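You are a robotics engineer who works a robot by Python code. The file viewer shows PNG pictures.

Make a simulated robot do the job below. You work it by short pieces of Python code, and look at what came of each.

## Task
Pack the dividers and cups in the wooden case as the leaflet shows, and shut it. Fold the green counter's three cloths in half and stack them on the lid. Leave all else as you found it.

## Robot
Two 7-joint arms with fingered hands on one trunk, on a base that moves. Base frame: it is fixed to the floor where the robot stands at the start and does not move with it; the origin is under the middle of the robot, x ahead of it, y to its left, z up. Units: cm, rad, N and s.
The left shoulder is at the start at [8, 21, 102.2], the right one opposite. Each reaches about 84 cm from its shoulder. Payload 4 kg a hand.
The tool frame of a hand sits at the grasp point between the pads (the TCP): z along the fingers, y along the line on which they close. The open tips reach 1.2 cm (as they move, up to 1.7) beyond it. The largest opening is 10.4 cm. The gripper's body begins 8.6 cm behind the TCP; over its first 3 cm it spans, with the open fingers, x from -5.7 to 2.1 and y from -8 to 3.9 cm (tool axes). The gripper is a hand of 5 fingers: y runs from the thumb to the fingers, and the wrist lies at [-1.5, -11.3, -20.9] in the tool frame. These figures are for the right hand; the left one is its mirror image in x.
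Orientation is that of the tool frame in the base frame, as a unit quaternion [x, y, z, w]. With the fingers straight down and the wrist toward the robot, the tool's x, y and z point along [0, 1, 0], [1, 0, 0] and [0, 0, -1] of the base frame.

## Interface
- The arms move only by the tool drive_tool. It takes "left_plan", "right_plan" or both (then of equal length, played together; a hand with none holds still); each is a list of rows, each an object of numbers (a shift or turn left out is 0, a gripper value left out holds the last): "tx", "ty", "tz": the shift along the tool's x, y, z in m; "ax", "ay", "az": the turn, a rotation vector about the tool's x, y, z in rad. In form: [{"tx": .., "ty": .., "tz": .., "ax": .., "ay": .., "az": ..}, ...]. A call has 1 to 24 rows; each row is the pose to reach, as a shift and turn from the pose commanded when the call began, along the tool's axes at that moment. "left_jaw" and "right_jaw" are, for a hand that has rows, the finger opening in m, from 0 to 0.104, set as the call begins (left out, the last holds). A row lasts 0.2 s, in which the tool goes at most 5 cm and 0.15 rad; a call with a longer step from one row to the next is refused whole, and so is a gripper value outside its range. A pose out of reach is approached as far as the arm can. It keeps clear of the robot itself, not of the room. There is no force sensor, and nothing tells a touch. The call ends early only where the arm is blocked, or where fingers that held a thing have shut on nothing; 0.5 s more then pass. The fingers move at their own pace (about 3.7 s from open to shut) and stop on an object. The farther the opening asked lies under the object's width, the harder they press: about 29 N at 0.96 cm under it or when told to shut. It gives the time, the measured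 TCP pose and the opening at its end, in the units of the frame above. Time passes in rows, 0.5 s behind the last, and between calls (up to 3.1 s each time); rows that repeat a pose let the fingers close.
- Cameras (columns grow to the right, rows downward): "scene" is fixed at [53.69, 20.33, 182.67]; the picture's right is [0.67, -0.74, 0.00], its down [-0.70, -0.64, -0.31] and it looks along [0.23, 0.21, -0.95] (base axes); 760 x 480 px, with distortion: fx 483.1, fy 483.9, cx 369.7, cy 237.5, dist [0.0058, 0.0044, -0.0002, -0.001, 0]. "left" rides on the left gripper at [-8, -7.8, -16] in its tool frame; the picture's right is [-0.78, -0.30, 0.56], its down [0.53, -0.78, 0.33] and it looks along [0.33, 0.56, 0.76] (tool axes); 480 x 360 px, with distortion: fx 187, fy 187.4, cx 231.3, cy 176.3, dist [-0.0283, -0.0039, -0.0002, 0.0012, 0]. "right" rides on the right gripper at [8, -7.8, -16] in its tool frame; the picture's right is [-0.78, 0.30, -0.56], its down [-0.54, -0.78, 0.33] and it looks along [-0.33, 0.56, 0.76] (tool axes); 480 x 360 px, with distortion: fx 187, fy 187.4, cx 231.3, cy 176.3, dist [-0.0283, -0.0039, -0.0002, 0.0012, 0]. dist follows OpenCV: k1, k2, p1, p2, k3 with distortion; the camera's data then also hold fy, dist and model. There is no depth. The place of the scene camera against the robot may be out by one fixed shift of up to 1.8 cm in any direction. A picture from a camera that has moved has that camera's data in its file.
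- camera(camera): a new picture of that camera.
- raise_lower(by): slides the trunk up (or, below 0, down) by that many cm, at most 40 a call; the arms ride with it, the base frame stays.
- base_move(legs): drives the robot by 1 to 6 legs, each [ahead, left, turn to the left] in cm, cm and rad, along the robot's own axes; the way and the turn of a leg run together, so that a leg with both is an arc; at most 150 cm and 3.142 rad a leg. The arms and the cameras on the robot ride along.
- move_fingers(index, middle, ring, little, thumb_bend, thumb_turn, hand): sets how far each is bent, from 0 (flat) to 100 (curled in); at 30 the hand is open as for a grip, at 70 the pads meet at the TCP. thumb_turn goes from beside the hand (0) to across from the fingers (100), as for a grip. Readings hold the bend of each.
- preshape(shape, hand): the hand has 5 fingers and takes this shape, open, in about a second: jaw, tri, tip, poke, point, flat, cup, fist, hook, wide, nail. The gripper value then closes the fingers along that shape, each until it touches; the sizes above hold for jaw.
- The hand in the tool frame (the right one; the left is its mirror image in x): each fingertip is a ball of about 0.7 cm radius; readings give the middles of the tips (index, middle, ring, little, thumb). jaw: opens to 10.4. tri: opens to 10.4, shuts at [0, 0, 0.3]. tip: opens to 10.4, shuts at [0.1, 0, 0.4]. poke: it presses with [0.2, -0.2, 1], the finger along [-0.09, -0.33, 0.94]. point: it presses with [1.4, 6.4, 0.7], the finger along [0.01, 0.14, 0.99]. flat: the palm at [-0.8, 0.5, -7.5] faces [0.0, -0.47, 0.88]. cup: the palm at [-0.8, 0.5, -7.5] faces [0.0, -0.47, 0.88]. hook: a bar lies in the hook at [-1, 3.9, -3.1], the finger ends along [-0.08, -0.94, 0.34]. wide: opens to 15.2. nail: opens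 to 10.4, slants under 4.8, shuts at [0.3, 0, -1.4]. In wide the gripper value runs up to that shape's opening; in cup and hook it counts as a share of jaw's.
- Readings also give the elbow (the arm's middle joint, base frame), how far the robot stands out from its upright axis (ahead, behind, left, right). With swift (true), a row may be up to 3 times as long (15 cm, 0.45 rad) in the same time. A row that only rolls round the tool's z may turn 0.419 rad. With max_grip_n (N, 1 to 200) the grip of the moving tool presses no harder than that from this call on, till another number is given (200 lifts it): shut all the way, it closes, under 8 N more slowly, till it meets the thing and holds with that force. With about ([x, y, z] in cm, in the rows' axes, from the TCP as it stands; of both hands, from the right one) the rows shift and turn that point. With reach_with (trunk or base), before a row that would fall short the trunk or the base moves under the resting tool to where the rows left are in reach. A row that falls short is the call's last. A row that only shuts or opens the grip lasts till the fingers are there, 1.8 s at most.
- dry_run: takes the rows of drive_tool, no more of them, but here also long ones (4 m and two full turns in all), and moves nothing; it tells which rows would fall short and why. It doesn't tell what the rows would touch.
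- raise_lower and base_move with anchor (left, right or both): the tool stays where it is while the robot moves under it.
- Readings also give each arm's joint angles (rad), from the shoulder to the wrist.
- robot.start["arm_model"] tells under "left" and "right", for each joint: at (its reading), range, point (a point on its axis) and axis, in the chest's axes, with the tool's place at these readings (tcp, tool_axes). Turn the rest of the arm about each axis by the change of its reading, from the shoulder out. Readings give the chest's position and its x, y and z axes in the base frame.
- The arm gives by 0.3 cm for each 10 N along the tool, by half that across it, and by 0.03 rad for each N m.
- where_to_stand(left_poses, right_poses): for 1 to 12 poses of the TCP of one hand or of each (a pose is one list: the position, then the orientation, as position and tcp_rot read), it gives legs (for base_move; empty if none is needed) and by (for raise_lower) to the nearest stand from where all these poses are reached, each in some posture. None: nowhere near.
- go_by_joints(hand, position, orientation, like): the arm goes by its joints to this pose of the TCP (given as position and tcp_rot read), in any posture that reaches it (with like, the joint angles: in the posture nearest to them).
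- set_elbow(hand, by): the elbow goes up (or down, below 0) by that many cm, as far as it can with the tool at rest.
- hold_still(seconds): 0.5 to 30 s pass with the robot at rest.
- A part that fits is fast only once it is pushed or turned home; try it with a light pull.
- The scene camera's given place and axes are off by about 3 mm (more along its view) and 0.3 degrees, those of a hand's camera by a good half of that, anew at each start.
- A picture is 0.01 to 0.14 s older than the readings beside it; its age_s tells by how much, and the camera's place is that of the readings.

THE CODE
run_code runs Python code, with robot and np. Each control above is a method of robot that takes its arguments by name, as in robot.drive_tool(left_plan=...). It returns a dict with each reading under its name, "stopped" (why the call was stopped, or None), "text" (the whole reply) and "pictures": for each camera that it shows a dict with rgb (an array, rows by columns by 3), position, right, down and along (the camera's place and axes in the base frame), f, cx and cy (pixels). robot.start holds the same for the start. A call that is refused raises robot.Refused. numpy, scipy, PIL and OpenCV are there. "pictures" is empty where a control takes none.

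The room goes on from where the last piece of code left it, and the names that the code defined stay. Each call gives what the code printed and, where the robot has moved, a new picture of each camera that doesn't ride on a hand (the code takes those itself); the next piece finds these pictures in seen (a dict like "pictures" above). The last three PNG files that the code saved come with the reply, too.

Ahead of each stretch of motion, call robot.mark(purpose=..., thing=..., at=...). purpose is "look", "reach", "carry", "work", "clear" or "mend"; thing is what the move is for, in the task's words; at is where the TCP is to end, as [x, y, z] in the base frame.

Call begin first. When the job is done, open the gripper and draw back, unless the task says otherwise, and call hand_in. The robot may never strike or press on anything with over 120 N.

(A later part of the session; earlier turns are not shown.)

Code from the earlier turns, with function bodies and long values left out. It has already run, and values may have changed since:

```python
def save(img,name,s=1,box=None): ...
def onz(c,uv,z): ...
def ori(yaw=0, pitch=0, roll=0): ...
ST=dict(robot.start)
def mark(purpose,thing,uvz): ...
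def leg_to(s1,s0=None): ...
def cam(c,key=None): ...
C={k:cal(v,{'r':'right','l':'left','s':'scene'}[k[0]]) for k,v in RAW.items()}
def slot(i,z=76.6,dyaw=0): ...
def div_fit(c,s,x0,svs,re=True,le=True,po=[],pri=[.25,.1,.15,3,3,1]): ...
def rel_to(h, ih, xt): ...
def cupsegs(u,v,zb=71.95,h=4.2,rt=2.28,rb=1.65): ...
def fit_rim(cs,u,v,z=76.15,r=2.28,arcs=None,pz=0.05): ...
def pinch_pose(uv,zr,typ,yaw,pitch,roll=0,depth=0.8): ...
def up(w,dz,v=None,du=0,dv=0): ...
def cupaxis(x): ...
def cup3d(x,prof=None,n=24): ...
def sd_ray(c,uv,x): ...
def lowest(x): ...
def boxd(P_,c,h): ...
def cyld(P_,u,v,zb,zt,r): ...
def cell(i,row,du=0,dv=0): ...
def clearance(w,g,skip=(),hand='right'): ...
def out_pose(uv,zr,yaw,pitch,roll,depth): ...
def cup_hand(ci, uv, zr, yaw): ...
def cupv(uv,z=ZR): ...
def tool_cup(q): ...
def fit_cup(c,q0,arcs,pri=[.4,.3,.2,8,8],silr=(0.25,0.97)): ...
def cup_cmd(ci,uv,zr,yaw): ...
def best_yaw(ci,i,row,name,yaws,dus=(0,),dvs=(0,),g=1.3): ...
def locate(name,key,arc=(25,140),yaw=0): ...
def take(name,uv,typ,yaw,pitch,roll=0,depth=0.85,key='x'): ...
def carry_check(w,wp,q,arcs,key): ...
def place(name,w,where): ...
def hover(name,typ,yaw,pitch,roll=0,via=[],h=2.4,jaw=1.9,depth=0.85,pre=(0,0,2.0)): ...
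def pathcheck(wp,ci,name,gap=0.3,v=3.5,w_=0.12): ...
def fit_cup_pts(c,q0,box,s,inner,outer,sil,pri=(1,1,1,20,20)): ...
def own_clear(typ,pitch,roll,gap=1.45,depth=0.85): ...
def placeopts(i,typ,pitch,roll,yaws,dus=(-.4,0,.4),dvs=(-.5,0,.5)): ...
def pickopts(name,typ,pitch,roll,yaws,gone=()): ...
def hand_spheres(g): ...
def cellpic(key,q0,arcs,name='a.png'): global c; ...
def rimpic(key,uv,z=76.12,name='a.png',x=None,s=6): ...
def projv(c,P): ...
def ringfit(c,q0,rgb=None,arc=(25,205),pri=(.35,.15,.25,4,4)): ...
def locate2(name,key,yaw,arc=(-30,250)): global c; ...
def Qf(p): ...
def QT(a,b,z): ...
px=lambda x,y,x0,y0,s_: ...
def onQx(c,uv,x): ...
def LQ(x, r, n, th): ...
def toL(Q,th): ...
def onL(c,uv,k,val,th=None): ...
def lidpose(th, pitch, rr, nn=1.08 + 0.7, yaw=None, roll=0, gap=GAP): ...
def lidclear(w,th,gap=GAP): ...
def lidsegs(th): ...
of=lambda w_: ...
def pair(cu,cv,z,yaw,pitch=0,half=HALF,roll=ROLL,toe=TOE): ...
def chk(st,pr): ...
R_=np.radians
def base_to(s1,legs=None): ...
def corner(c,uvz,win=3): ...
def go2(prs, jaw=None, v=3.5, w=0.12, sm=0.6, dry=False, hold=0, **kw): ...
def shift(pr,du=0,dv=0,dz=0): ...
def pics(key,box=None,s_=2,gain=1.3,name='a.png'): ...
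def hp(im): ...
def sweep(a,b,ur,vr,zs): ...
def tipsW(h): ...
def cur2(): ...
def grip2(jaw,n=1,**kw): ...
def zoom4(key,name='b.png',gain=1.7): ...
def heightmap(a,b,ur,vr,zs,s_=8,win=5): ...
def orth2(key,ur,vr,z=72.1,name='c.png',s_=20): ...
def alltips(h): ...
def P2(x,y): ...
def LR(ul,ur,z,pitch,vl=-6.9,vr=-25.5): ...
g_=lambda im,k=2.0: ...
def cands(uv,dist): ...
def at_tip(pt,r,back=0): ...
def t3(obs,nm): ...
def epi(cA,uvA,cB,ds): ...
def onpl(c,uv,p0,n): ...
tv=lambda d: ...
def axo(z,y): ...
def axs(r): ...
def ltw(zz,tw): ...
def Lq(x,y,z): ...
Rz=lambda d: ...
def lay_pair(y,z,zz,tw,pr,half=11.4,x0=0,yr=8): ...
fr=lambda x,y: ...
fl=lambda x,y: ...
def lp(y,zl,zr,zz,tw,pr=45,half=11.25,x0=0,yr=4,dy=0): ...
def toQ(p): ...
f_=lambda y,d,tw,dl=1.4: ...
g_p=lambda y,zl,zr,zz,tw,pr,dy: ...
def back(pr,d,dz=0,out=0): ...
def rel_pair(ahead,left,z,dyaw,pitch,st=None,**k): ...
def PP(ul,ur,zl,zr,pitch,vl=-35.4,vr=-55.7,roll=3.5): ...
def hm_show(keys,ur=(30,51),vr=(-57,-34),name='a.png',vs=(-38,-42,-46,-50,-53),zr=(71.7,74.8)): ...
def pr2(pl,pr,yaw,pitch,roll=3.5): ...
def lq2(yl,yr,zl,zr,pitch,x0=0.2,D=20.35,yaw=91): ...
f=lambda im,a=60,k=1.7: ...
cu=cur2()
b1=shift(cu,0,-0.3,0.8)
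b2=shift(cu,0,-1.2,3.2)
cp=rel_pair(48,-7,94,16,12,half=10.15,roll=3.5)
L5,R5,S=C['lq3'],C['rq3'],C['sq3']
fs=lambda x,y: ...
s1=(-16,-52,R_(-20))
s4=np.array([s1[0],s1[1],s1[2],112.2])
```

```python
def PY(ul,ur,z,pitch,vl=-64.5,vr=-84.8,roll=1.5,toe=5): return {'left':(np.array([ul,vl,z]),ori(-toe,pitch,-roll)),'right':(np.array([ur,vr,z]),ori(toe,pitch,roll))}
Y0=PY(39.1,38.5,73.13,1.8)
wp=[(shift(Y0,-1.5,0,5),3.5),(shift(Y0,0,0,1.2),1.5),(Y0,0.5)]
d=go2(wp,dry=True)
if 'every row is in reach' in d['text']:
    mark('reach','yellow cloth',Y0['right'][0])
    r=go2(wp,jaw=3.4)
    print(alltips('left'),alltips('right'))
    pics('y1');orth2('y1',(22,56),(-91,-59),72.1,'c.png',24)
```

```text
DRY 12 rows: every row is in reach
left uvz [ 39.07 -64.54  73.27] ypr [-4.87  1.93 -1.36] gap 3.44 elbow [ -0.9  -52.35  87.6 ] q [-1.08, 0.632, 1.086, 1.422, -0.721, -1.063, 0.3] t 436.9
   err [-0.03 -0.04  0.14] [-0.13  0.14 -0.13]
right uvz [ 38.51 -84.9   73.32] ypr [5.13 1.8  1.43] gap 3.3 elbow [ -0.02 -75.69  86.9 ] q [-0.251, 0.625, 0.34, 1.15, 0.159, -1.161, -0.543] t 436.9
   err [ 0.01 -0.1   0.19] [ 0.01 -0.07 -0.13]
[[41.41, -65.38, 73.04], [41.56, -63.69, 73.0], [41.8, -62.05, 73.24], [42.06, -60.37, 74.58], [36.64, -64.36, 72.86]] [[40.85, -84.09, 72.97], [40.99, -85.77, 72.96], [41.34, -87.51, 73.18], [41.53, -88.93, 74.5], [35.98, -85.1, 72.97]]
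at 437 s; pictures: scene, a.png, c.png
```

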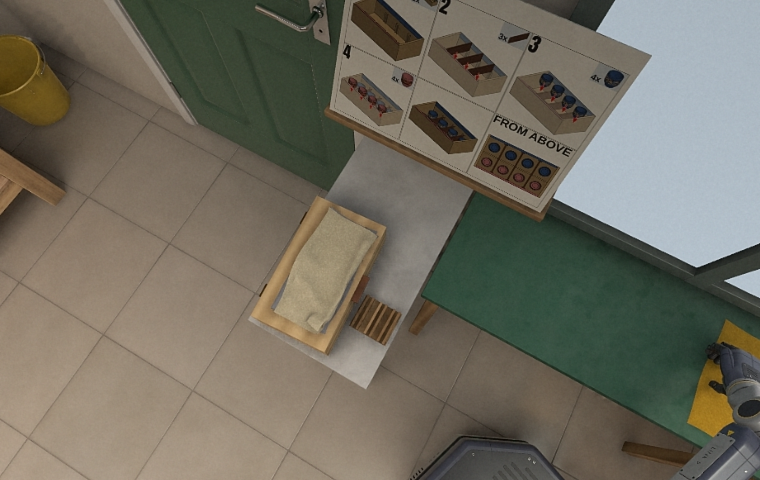

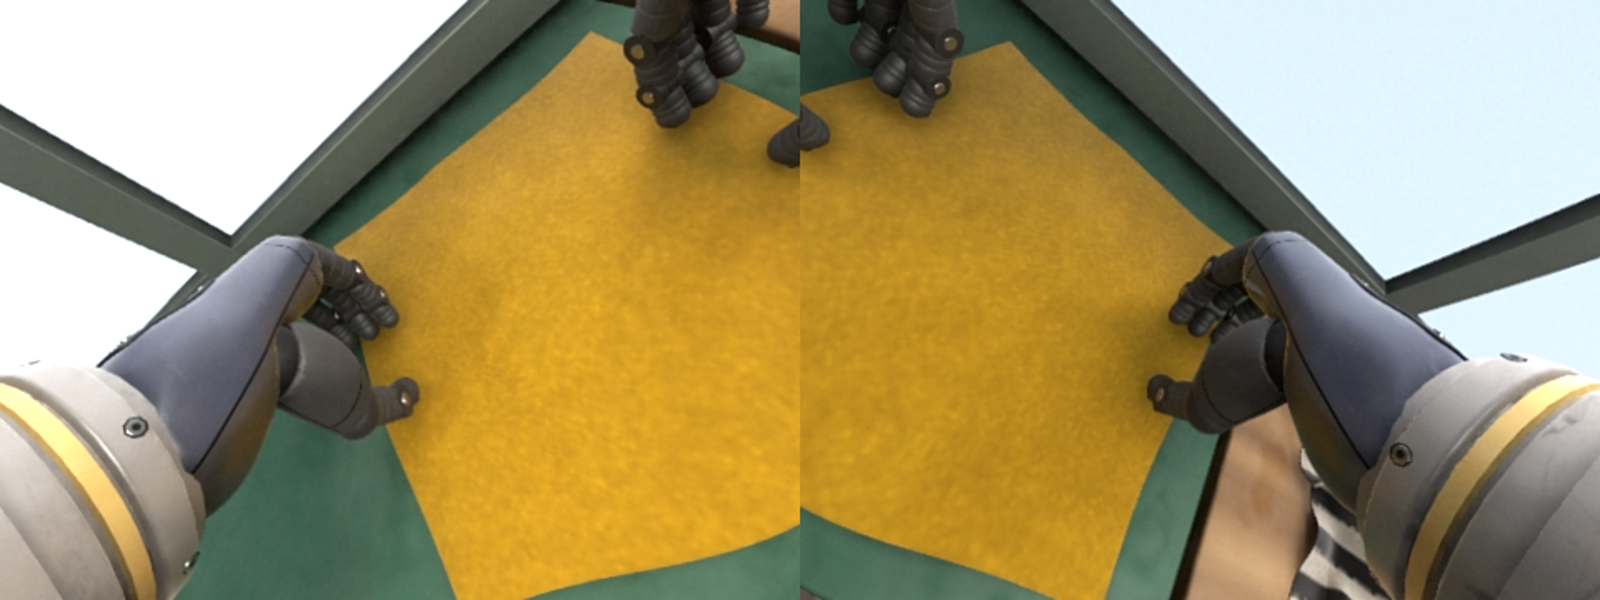

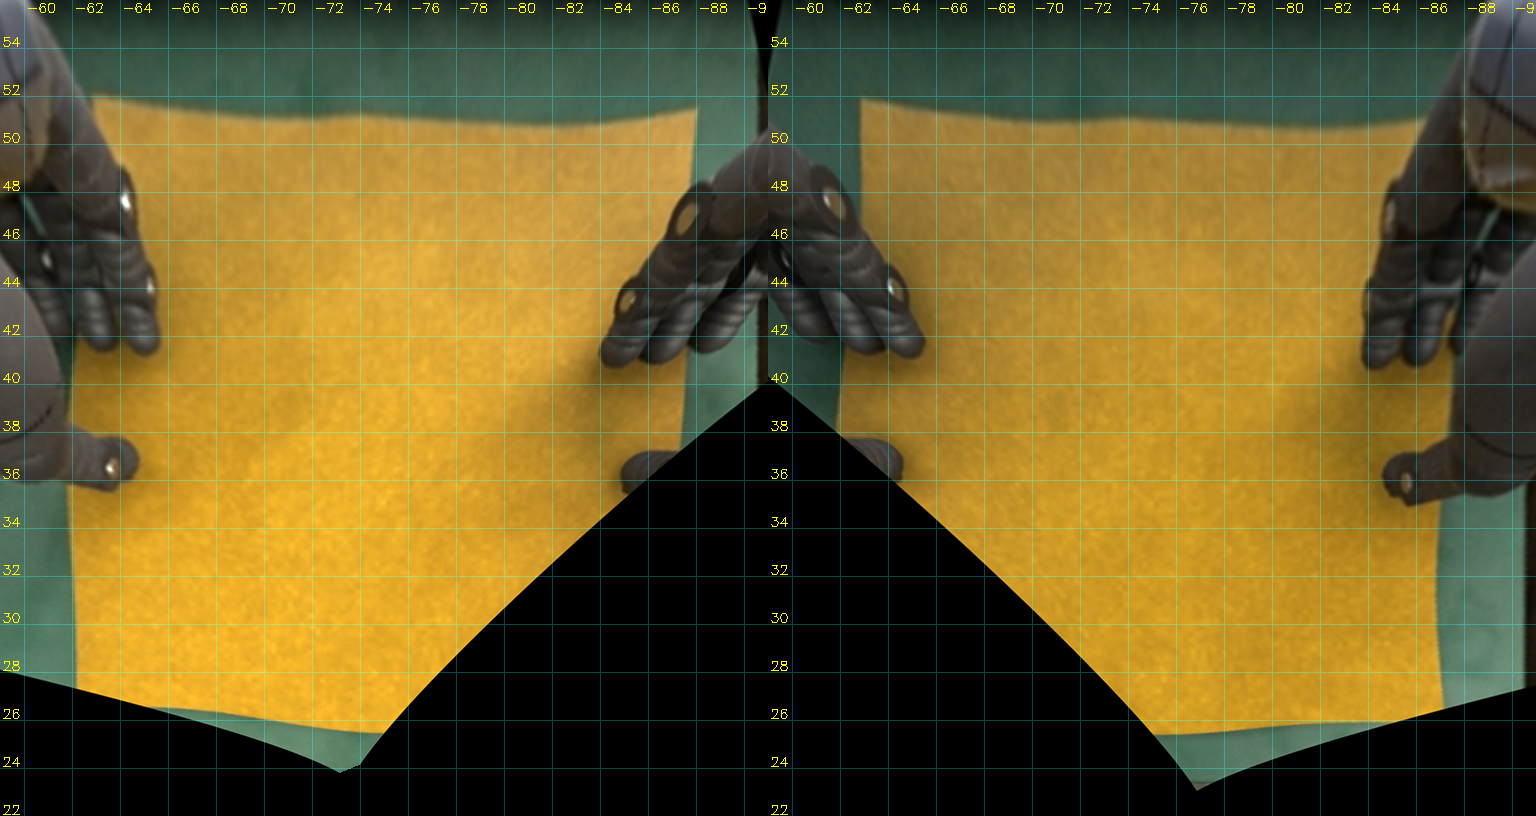

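```python
Y1={'left':(np.array([39.1,-64.5,73.15]),ori(-5,-0.3,-1.5)),'right':(np.array([38.5,-84.8,73.17]),ori(5,0.2,1.5))}
mark('work','yellow cloth',Y1['right'][0])
r=go2([Y1])
print(alltips('left'),alltips('right'))
r=grip2(0,2,max_grip_n=9)
print(alltips('left'),alltips('right'),ST['left_bend'],ST['right_bend'])
pics('y2');zoom4('y2',gain=1.3);orth2('y2',(22,56),(-91,-59),72.1,'c.png',24)
```

```text
left uvz [ 39.11 -64.54  73.25] ypr [-4.74 -0.3  -1.77] gap 3.28 elbow [ -0.33 -52.99  88.  ] q [-1.052, 0.66, 1.084, 1.407, -0.714, -1.096, 0.274] t 437.7
   err [ 0.01 -0.04  0.1 ] [-0.01 -0.27 -0.26]
right uvz [ 38.51 -84.87  73.25] ypr [5.06 0.28 1.19] gap 3.42 elbow [  0.37 -75.79  87.1 ] q [-0.25, 0.642, 0.332, 1.133, 0.136, -1.178, -0.529] t 437.7
   err [ 0.01 -0.07  0.08] [-0.07 -0.31 -0.06]
[[41.44, -65.37, 72.93], [41.59, -63.69, 72.88], [41.83, -62.04, 73.1], [42.14, -60.36, 74.43], [36.67, -64.36, 72.93]] [[40.84, -84.07, 72.83], [40.98, -85.74, 72.83], [41.34, -87.48, 73.05], [41.57, -88.9, 74.37], [35.98, -85.07, 72.97]]
left uvz [ 39.1  -64.56  73.22] ypr [-4.9  -0.37 -1.68] gap 0.0 elbow [ -0.33 -52.99  88.  ] q [-1.052, 0.658, 1.084, 1.407, -0.714, -1.094, 0.274] t 440.8
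   err [-0.   -0.06  0.07] [ 0.07 -0.18 -0.1 ]
right uvz [ 38.49 -84.88  73.21] ypr [5.15 0.37 1.25] gap 0.0 elbow [  0.37 -75.79  87.1 ] q [-0.25, 0.641, 0.333, 1.133, 0.138, -1.178, -0.531] t 440.8
   err [-0.01 -0.08  0.04] [-0.17 -0.25 -0.15]
[[39.31, -65.14, 72.84], [40.09, -63.62, 72.91], [39.35, -61.87, 73.09], [39.65, -60.25, 74.44], [39.01, -64.19, 72.91]] [[38.52, -84.32, 72.78], [38.42, -86.04, 72.93], [38.66, -87.72, 73.21], [38.97, -89.16, 74.4], [37.65, -84.91, 73.08]] [69.0, 69.0, 72.0, 72.0, 70.0, 100.0] [71.0, 72.0, 72.0, 72.0, 69.0, 100.0]
at 441 s; pictures: scene, a.png, b.png, c.png
```

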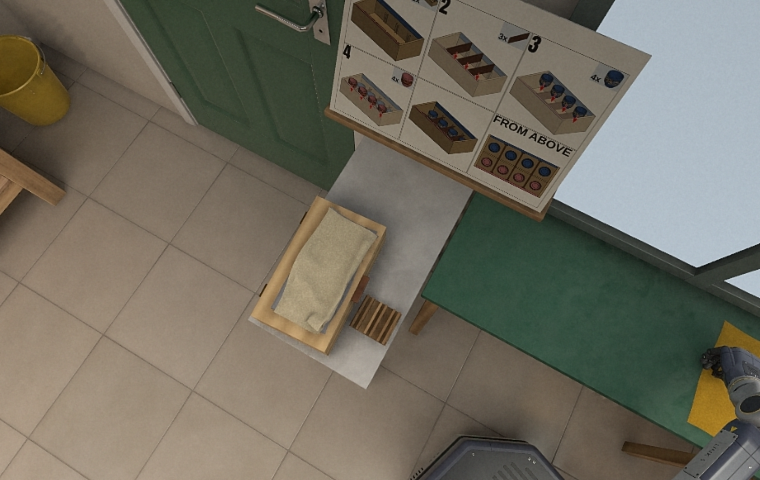

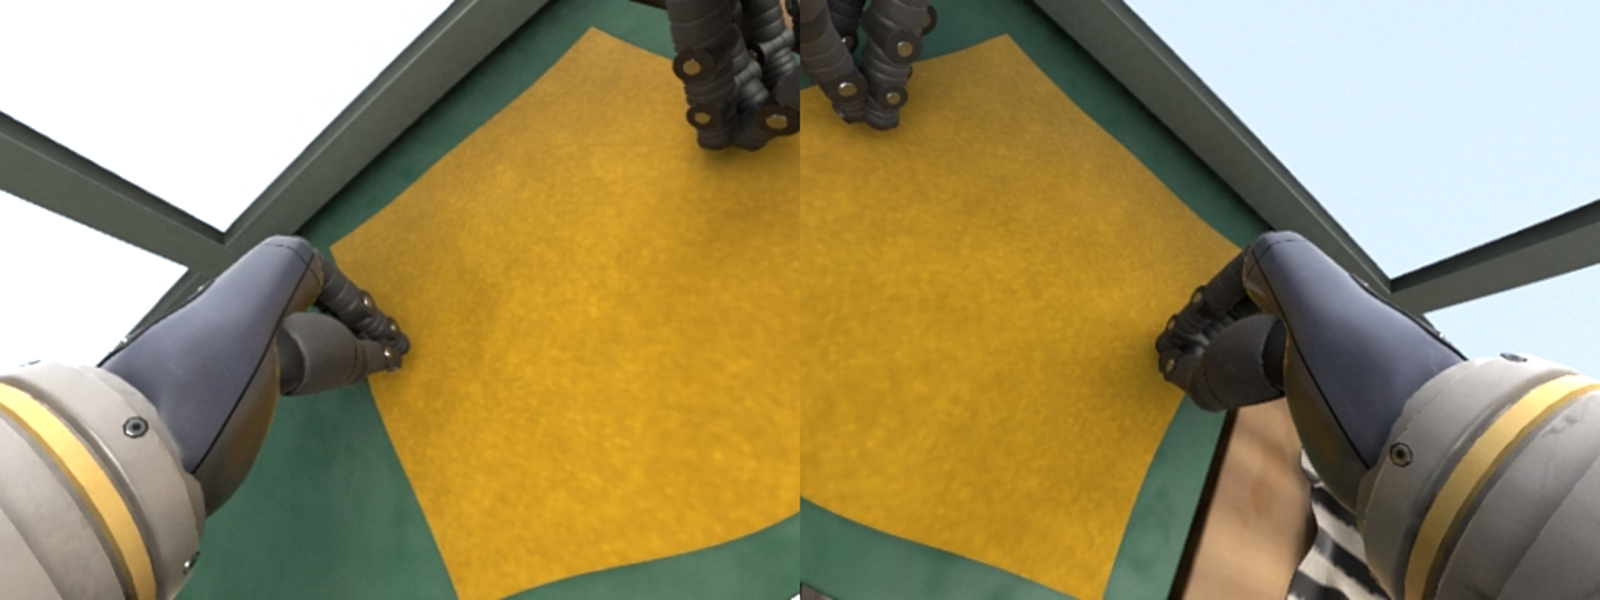

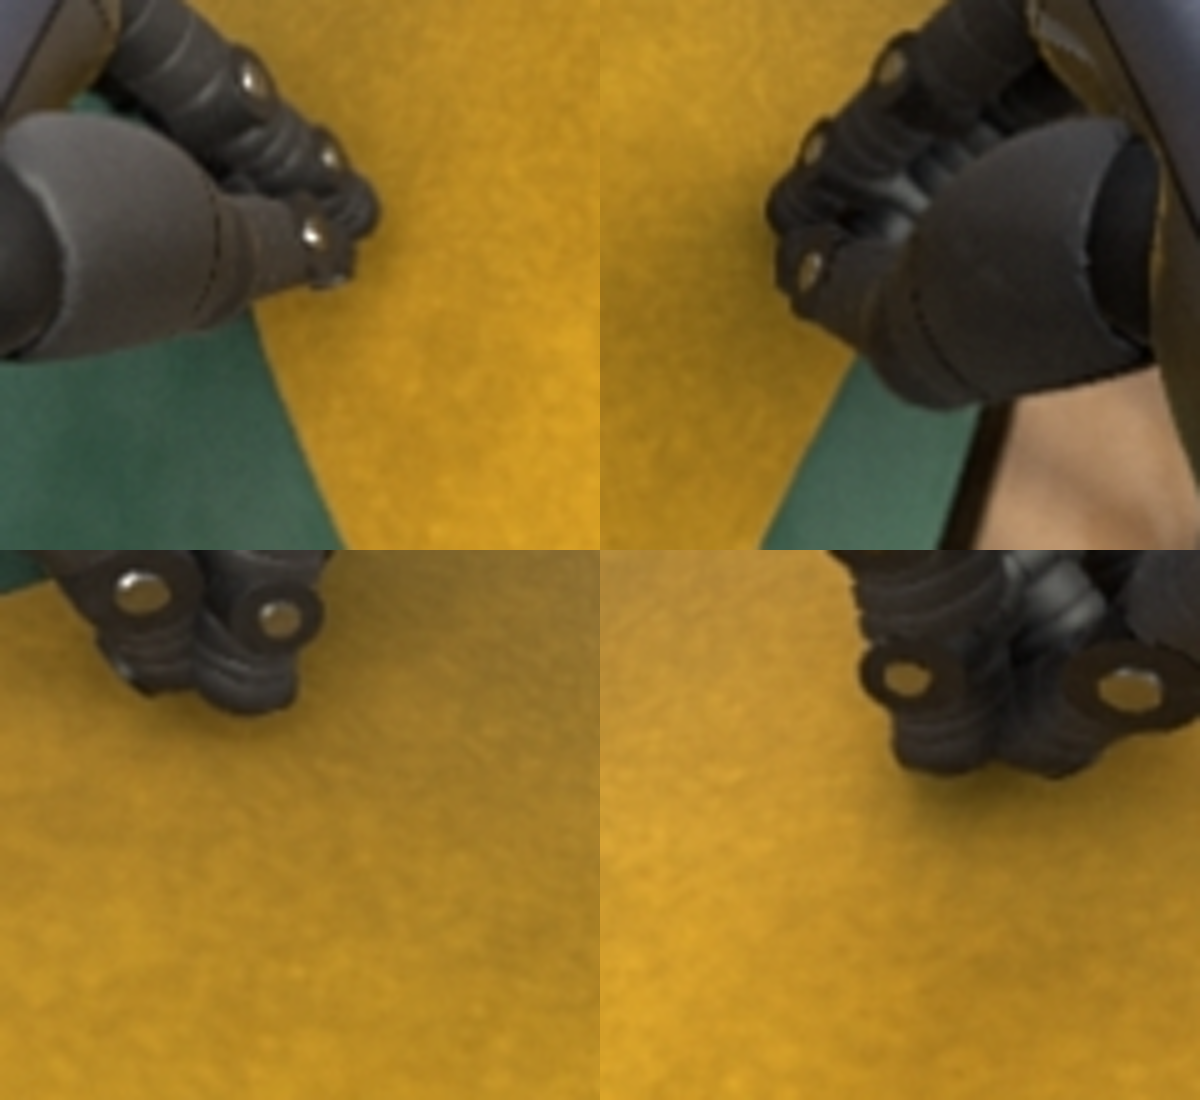

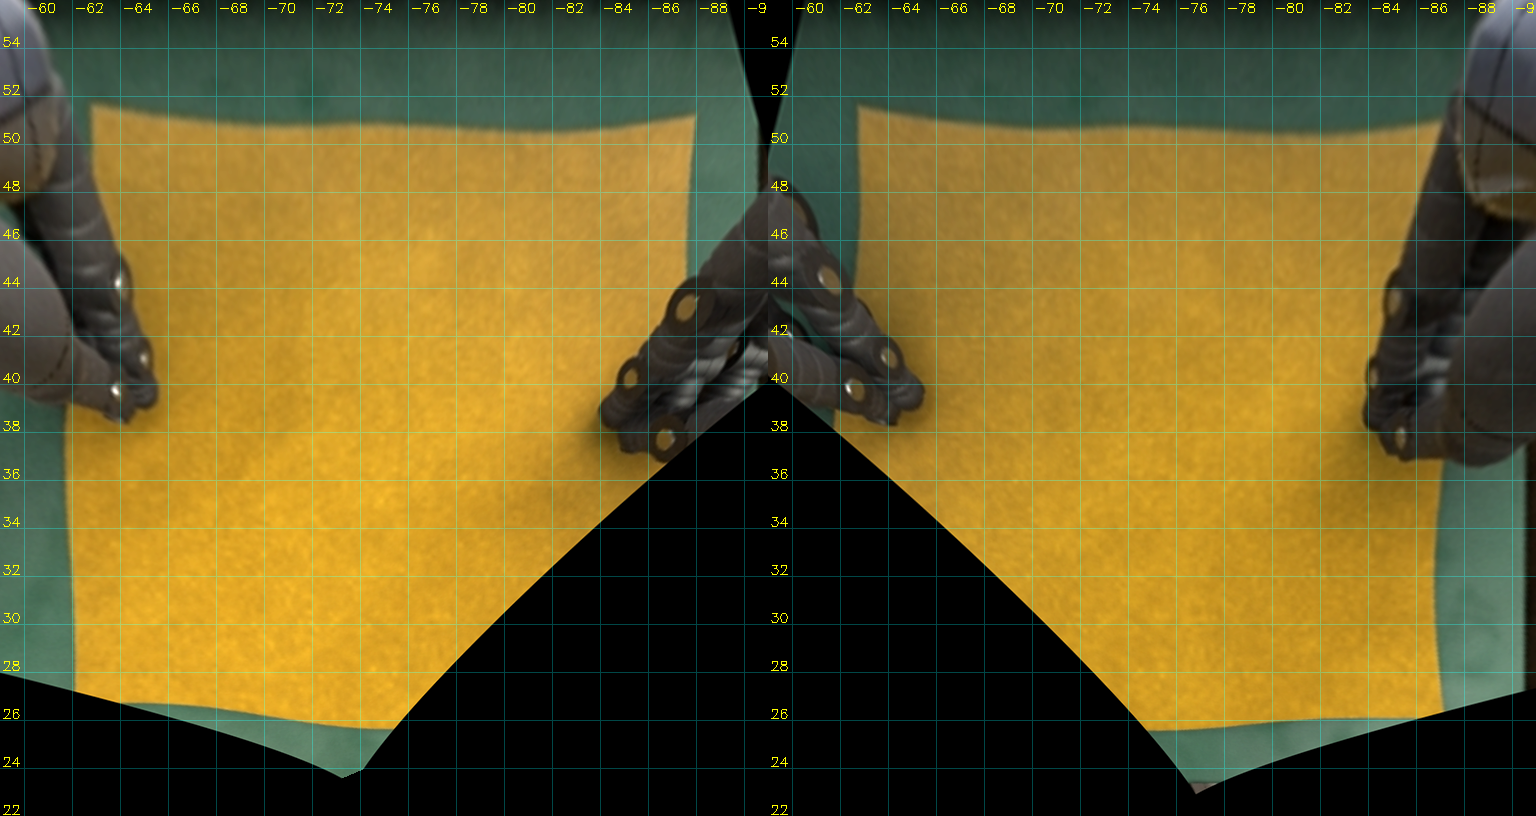

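```python
Y2=PP(38.5,37.9,75.2,75.2,1.5,vl=-64.5,vr=-84.8,roll=2.5)
mark('mend','yellow cloth',Y2['right'][0])
r=go2([(shift(Y1,0,0,0.9),0.5),(Y2,0.8)])
pics('y3');orth2('y3',(22,56),(-91,-59),72.1,'c.png',24)
```

```text
left uvz [ 38.45 -64.63  75.25] ypr [-3.07  1.64 -2.51] gap 0.0 elbow [ -1.21 -52.78  87.8 ] q [-1.103, 0.651, 1.079, 1.48, -0.738, -1.124, 0.321] t 443.0
   err [-0.05 -0.13  0.05] [-0.14 -0.01  0.07]
right uvz [ 37.9  -84.89  75.21] ypr [3.15 1.52 2.56] gap 0.0 elbow [  0.  -75.6  86.9] q [-0.257, 0.625, 0.342, 1.218, 0.141, -1.227, -0.489] t 443.0
   err [ 0.   -0.09  0.01] [-0.01  0.07 -0.15]
at 443 s; pictures: scene, a.png, c.png
```

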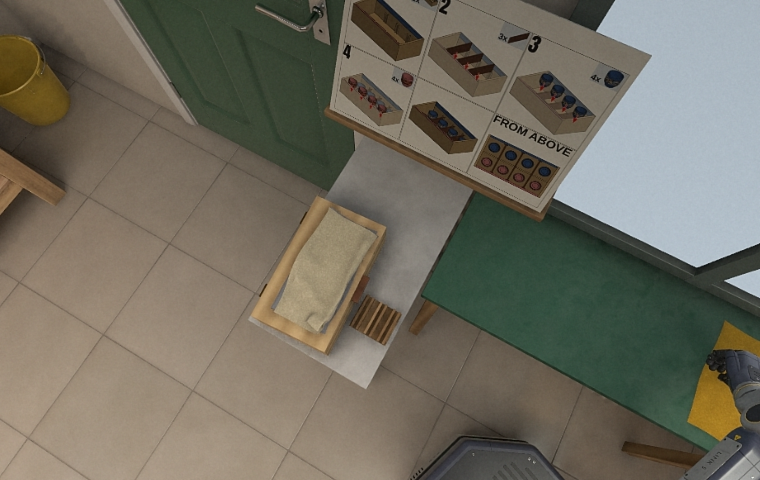

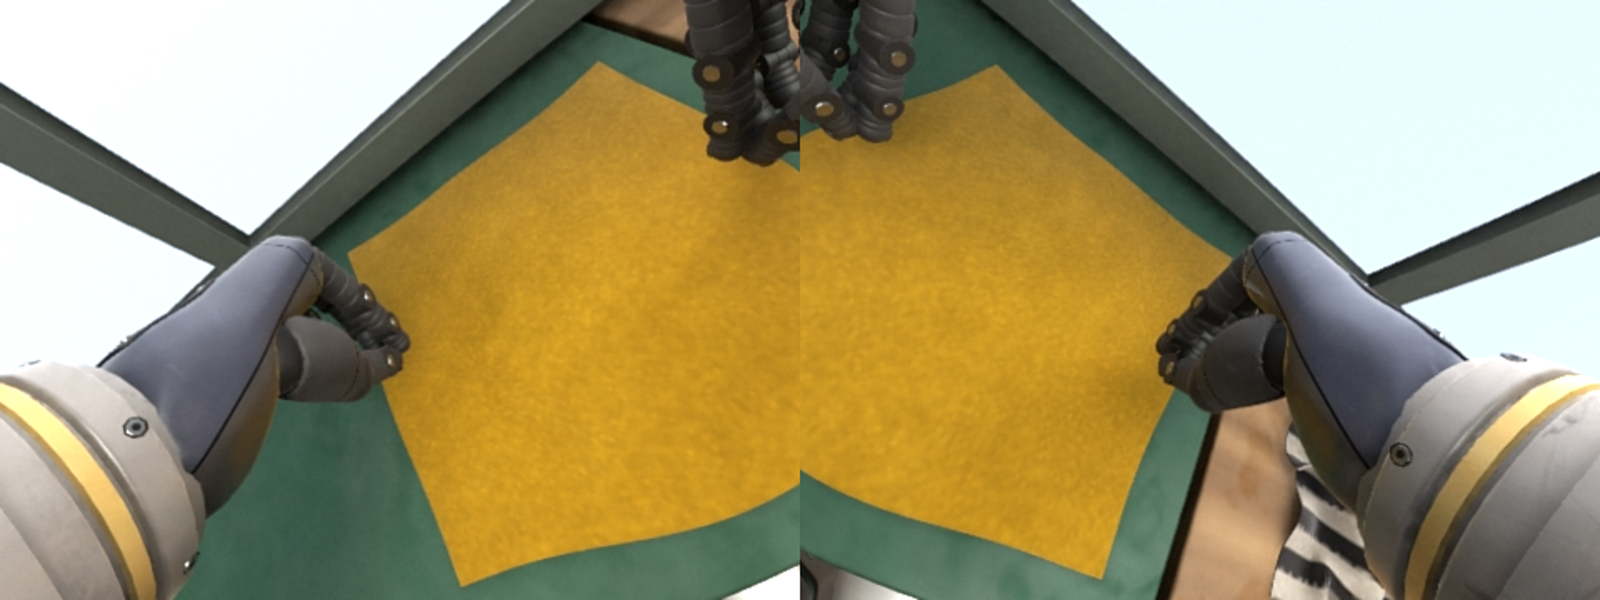

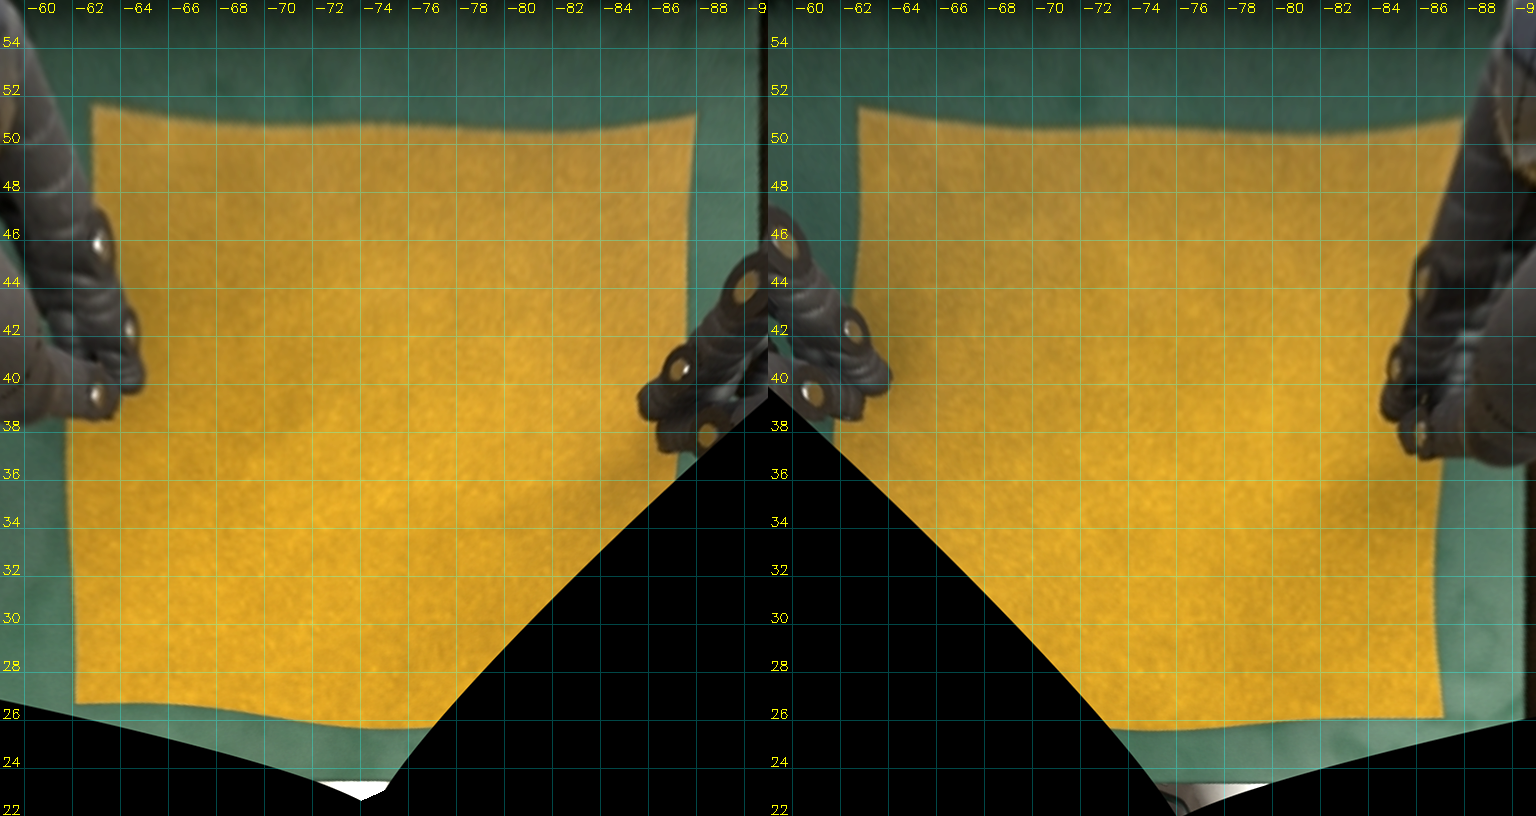

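```python
Y3=PP(37.92,37.37,73.2,73.2,3,vl=-64.5,vr=-84.8)
Y4=shift(Y3,2.3,0,0)
mark('mend','yellow cloth',Y4['right'][0])
r=go2([(shift(Y3,0,0,0.9),0.3),(Y3,0.4)],jaw=2.8)
print(alltips('left'),alltips('right'))
r=go2([(Y4,0.45)])
print(alltips('left'),alltips('right'))
pics('y4');zoom4('y4',gain=1.3);orth2('y4',(22,56),(-91,-59),72.1,'c.png',24)
```

```text
left uvz [ 37.9  -64.63  73.33] ypr [-3.    2.99 -3.77] gap 2.9 elbow [ -2.05 -51.14  86.8 ] q [-1.143, 0.583, 1.101, 1.477, -0.7, -1.059, 0.377] t 445.1
   err [-0.02 -0.13  0.13] [ 0.01 -0.27  0.  ]
right uvz [ 37.33 -84.93  73.35] ypr [3.19 2.79 3.36] gap 2.6 elbow [ -1.21 -75.51  86.2 ] q [-0.253, 0.578, 0.354, 1.213, 0.188, -1.169, -0.52] t 445.1
   err [-0.04 -0.13  0.15] [ 0.22 -0.13 -0.18]
[[40.03, -65.4, 73.08], [39.98, -63.69, 72.89], [40.17, -61.96, 73.18], [40.42, -60.56, 74.38], [35.68, -64.5, 72.88]] [[39.34, -84.08, 73.08], [39.61, -85.93, 72.95], [39.7, -87.63, 73.27], [39.94, -89.02, 74.46], [35.21, -85.0, 72.93]]
left uvz [ 40.16 -64.64  73.27] ypr [-3.01  3.09 -3.54] gap 2.73 elbow [ -0.48 -52.34  87.5 ] q [-1.052, 0.632, 1.075, 1.405, -0.71, -1.026, 0.339] t 447.0
   err [-0.06 -0.14  0.07] [-0.09 -0.04  0.01]
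right uvz [ 39.62 -84.97  73.33] ypr [3.2  2.54 3.32] gap 2.62 elbow [  0.66 -75.86  87.3 ] q [-0.243, 0.653, 0.344, 1.1, 0.168, -1.129, -0.515] t 447.0
   err [-0.05 -0.17  0.13] [ 0.48 -0.17 -0.17]
[[42.29, -65.41, 73.03], [42.25, -63.69, 72.84], [42.43, -61.97, 73.13], [42.68, -60.57, 74.34], [38.33, -64.52, 73.0]] [[41.63, -84.11, 73.05], [41.9, -85.96, 72.92], [41.99, -87.66, 73.24], [42.24, -89.05, 74.43], [37.51, -85.04, 72.92]]
at 447 s; pictures: scene, a.png, b.png, c.png
```

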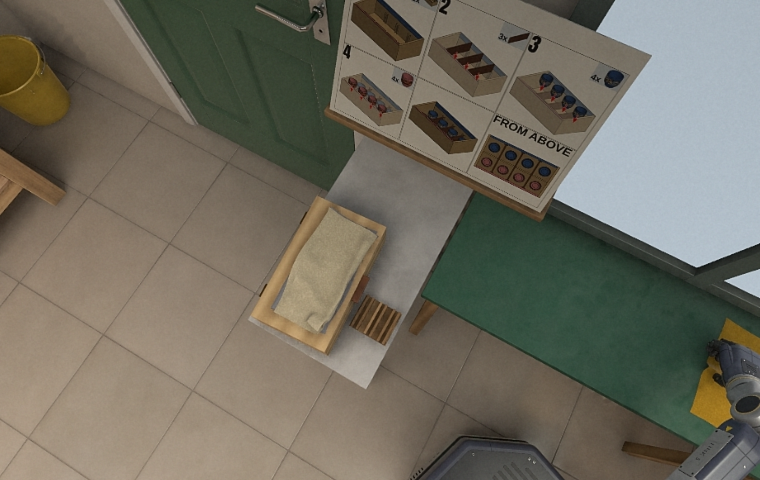

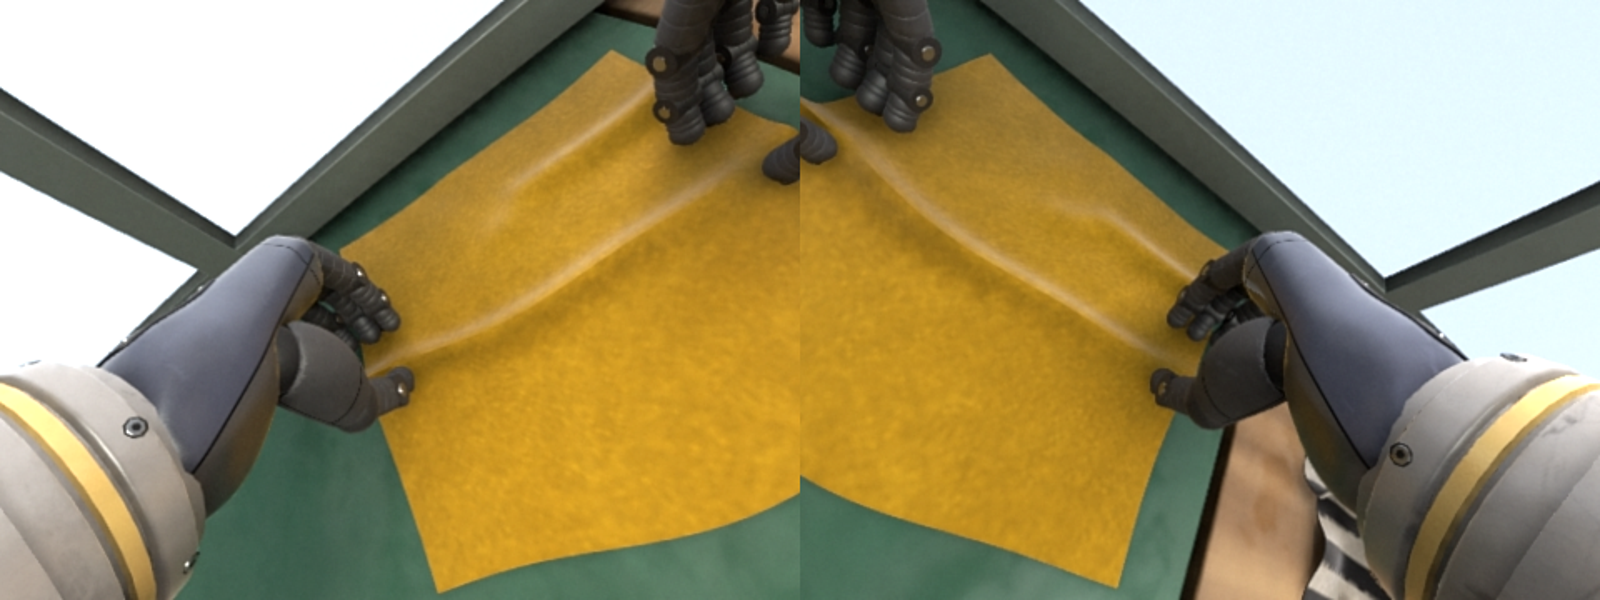

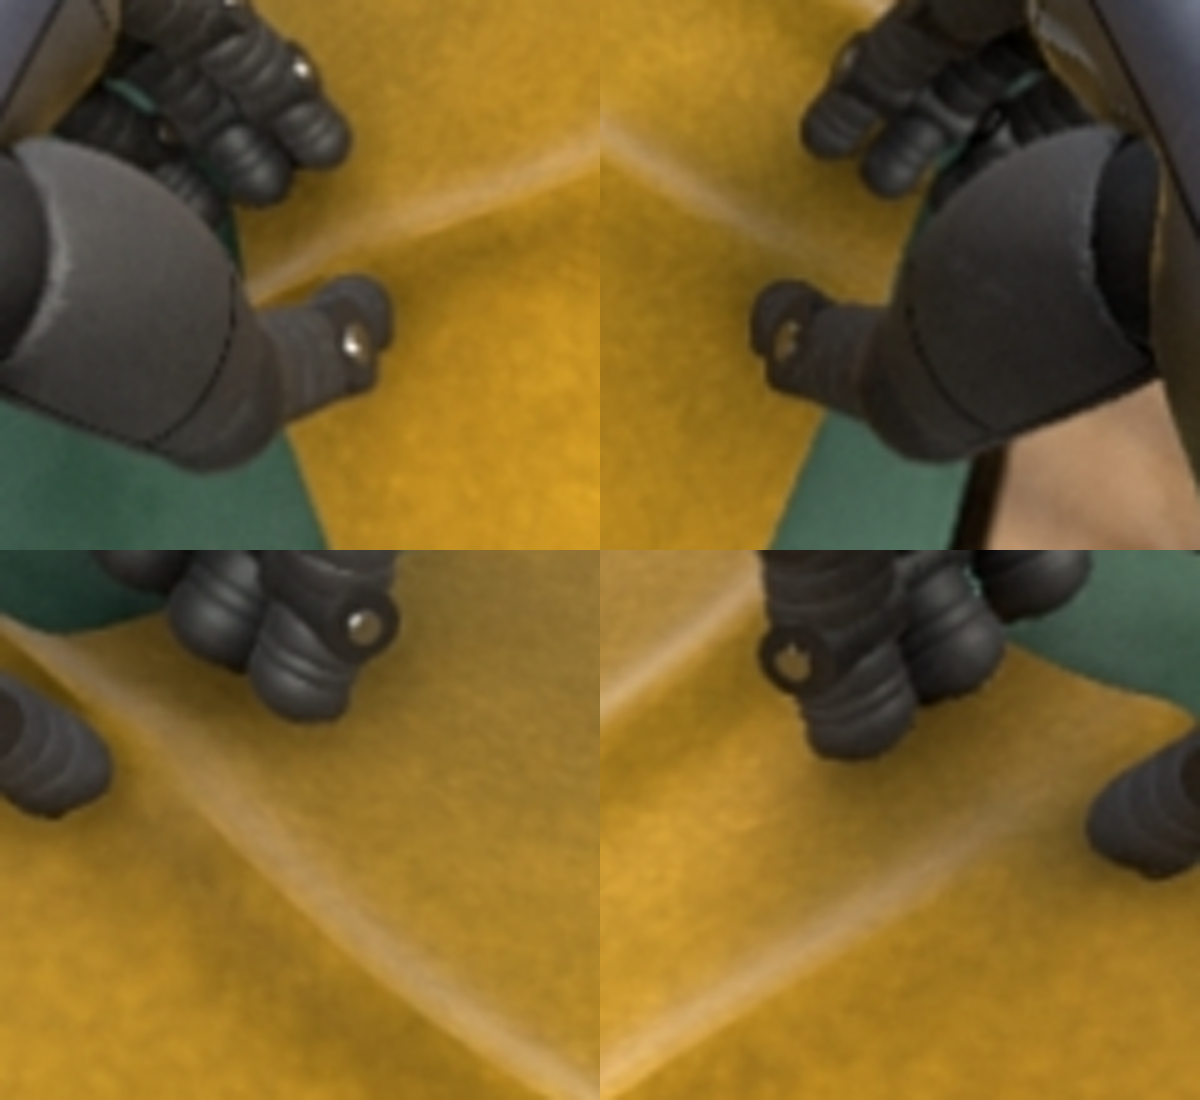

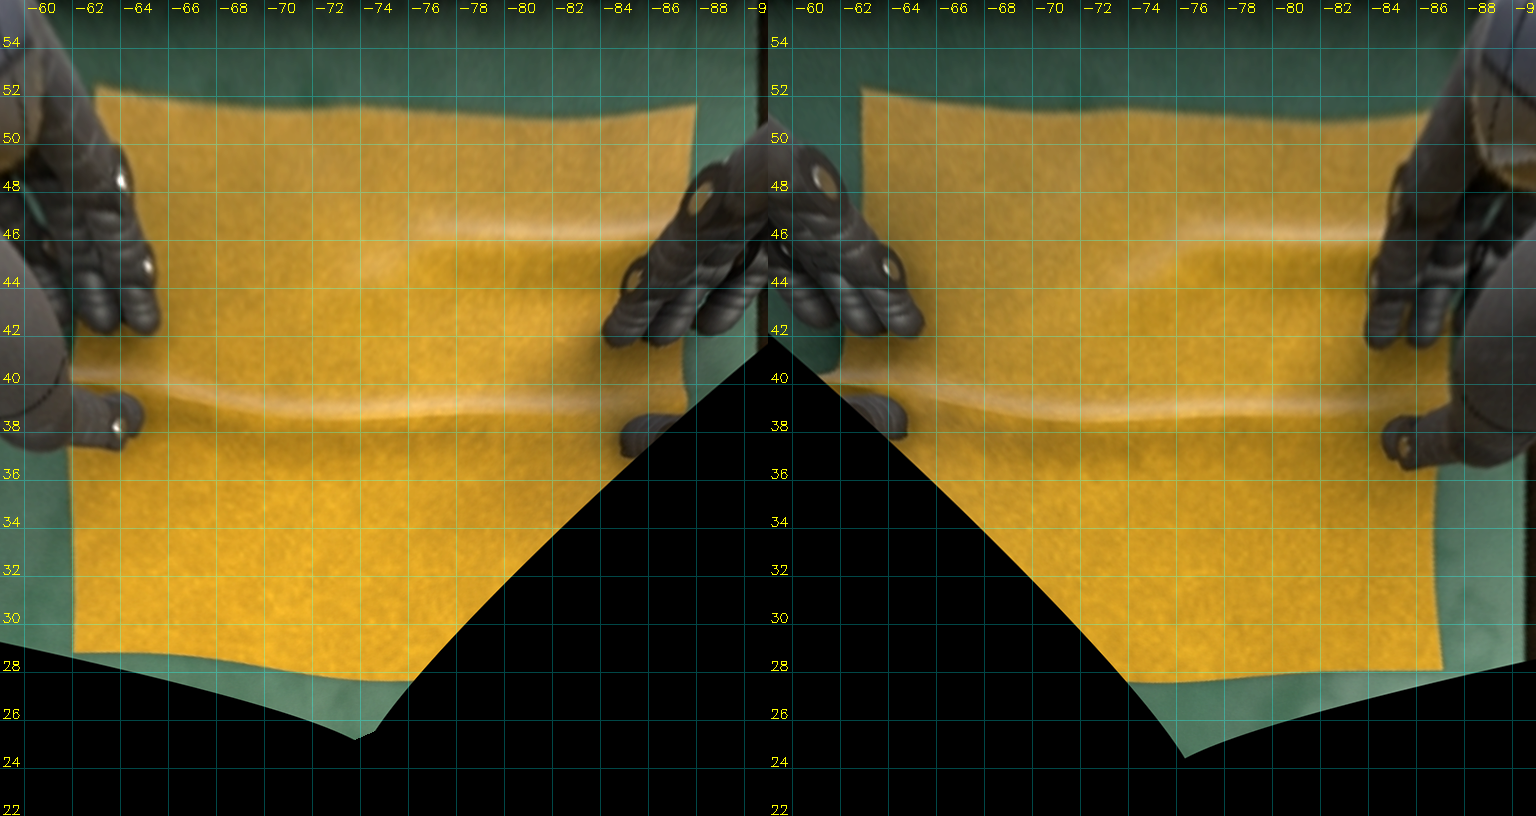

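```python
Y5=PP(40.25,39.67,73.22,73.2,0,vl=-64.5,vr=-84.8)
mark('work','yellow cloth',Y5['right'][0])
r=go2([Y5])
print(alltips('left'),alltips('right'))
pics('y5');zoom4('y5',gain=1.3)
```

```text
left uvz [ 40.24 -64.62  73.26] ypr [-3.01 -0.   -3.58] gap 2.74 elbow [  0.45 -53.18  88.2 ] q [-1.012, 0.672, 1.072, 1.381, -0.703, -1.075, 0.3] t 448.6
   err [-0.01 -0.12  0.04] [ 0.   -0.08  0.01]
right uvz [ 39.67 -85.01  73.29] ypr [3.18 0.22 3.16] gap 2.66 elbow [  1.63 -75.68  87.9 ] q [-0.257, 0.688, 0.368, 1.066, 0.119, -1.162, -0.508] t 448.6
   err [ 0.   -0.21  0.09] [-0.21 -0.34 -0.19]
[[42.36, -65.39, 72.9], [42.4, -63.57, 72.88], [42.51, -61.95, 73.01], [42.82, -60.56, 74.2], [38.02, -64.48, 72.9]] [[41.67, -84.16, 72.93], [41.77, -85.89, 72.81], [42.04, -87.71, 73.12], [42.33, -89.09, 74.31], [37.48, -85.14, 72.93]]
at 449 s; pictures: scene, a.png, b.png
```

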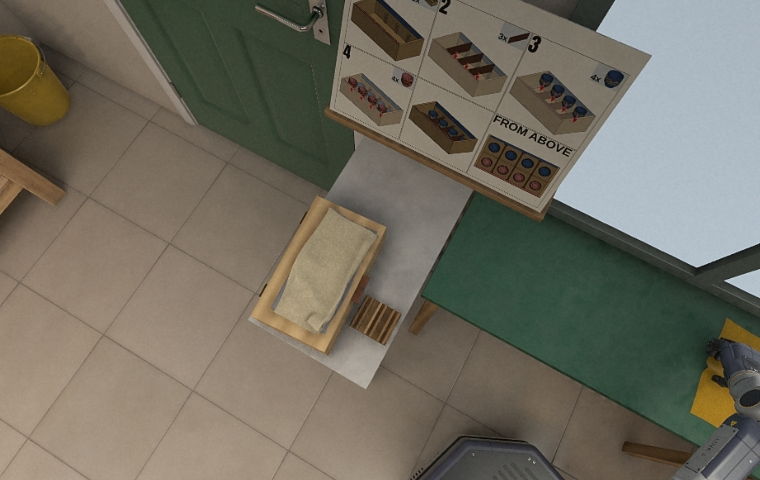

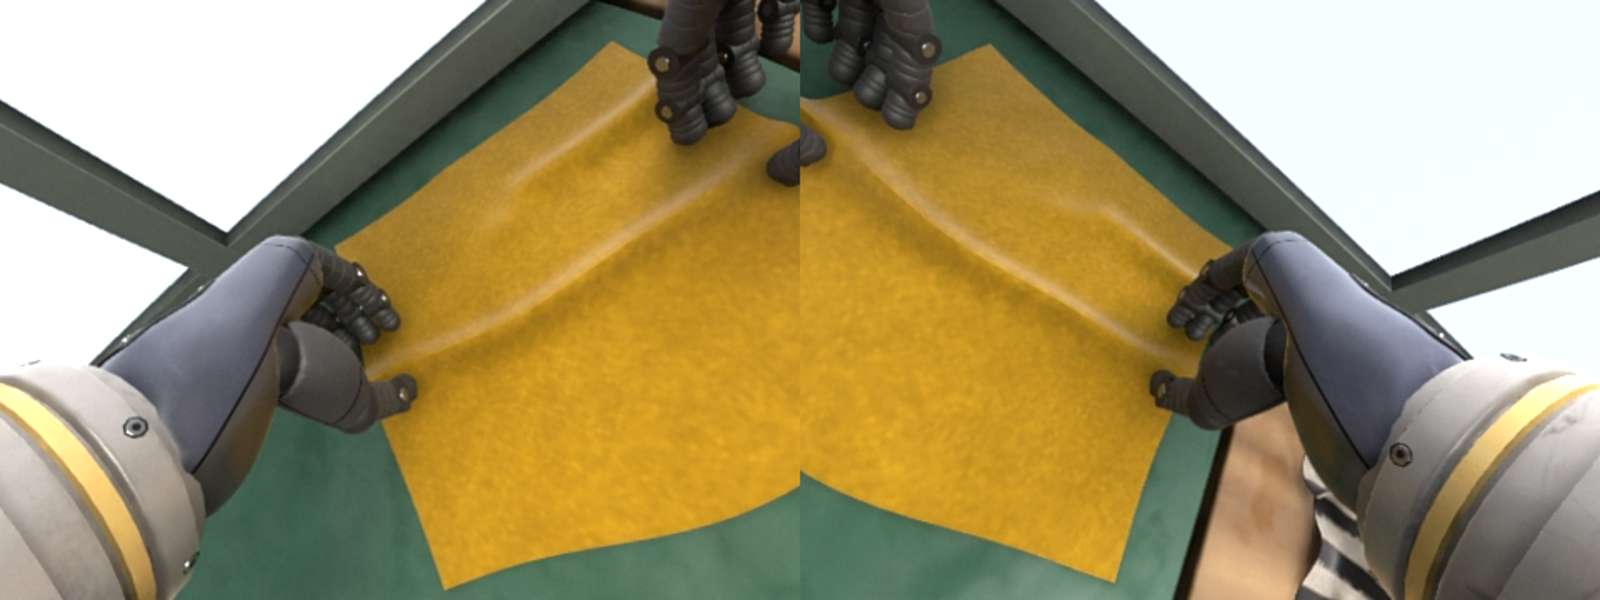

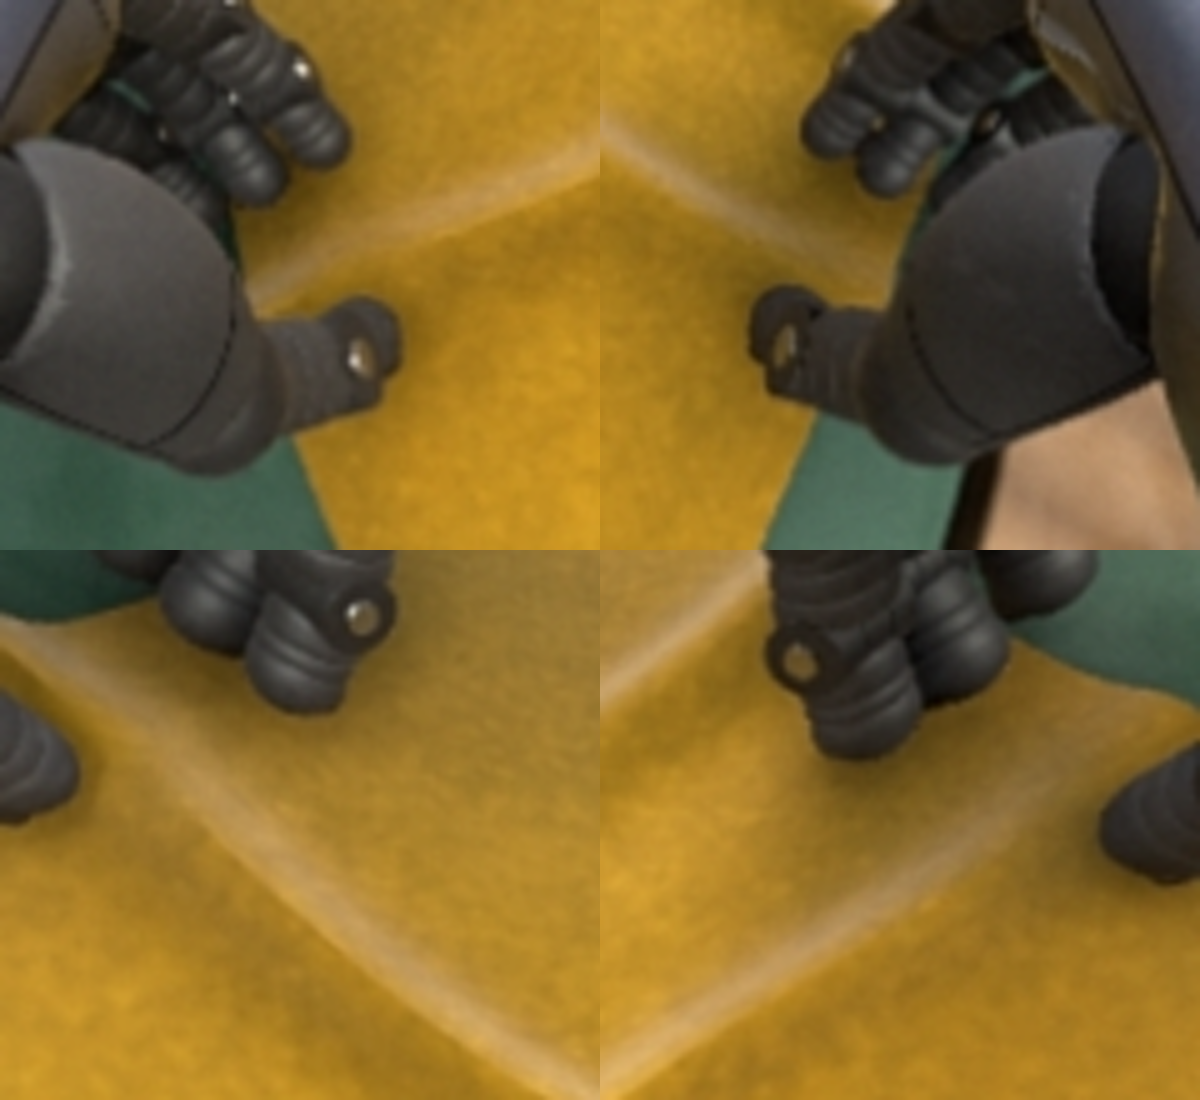

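```python
r=grip2(0,2,max_grip_n=9)
print(alltips('left'),alltips('right'),ST['left_bend'],ST['right_bend'])
pics('y6');zoom4('y6',gain=1.3);orth2('y6',(22,56),(-91,-59),72.1,'c.png',24)
```

```text
left uvz [ 40.27 -64.62  73.44] ypr [-2.85  0.23 -3.68] gap 0.0 elbow [  0.42 -53.28  88.2 ] q [-1.012, 0.672, 1.07, 1.382, -0.703, -1.075, 0.3] t 450.8
   err [ 0.02 -0.12  0.22] [-0.24 -0.18 -0.14]
right uvz [ 39.52 -84.87  73.2 ] ypr [ 3.18 -0.01  3.28] gap 0.0 elbow [  1.53 -75.66  87.9 ] q [-0.258, 0.686, 0.368, 1.068, 0.119, -1.164, -0.506] t 450.8
   err [-0.15 -0.07  0.  ] [ 0.02 -0.22 -0.18]
[[40.68, -65.3, 72.98], [40.72, -63.6, 72.85], [40.42, -61.77, 73.25], [40.73, -60.22, 74.53], [39.4, -64.55, 73.01]] [[39.8, -84.26, 72.84], [40.77, -85.9, 72.84], [39.83, -87.64, 73.11], [40.3, -89.29, 74.2], [39.17, -84.97, 72.88]] [68.0, 71.0, 72.0, 72.0, 70.0, 100.0] [69.0, 67.0, 71.0, 71.0, 70.0, 100.0]
at 451 s; pictures: scene, a.png, b.png, c.png
```

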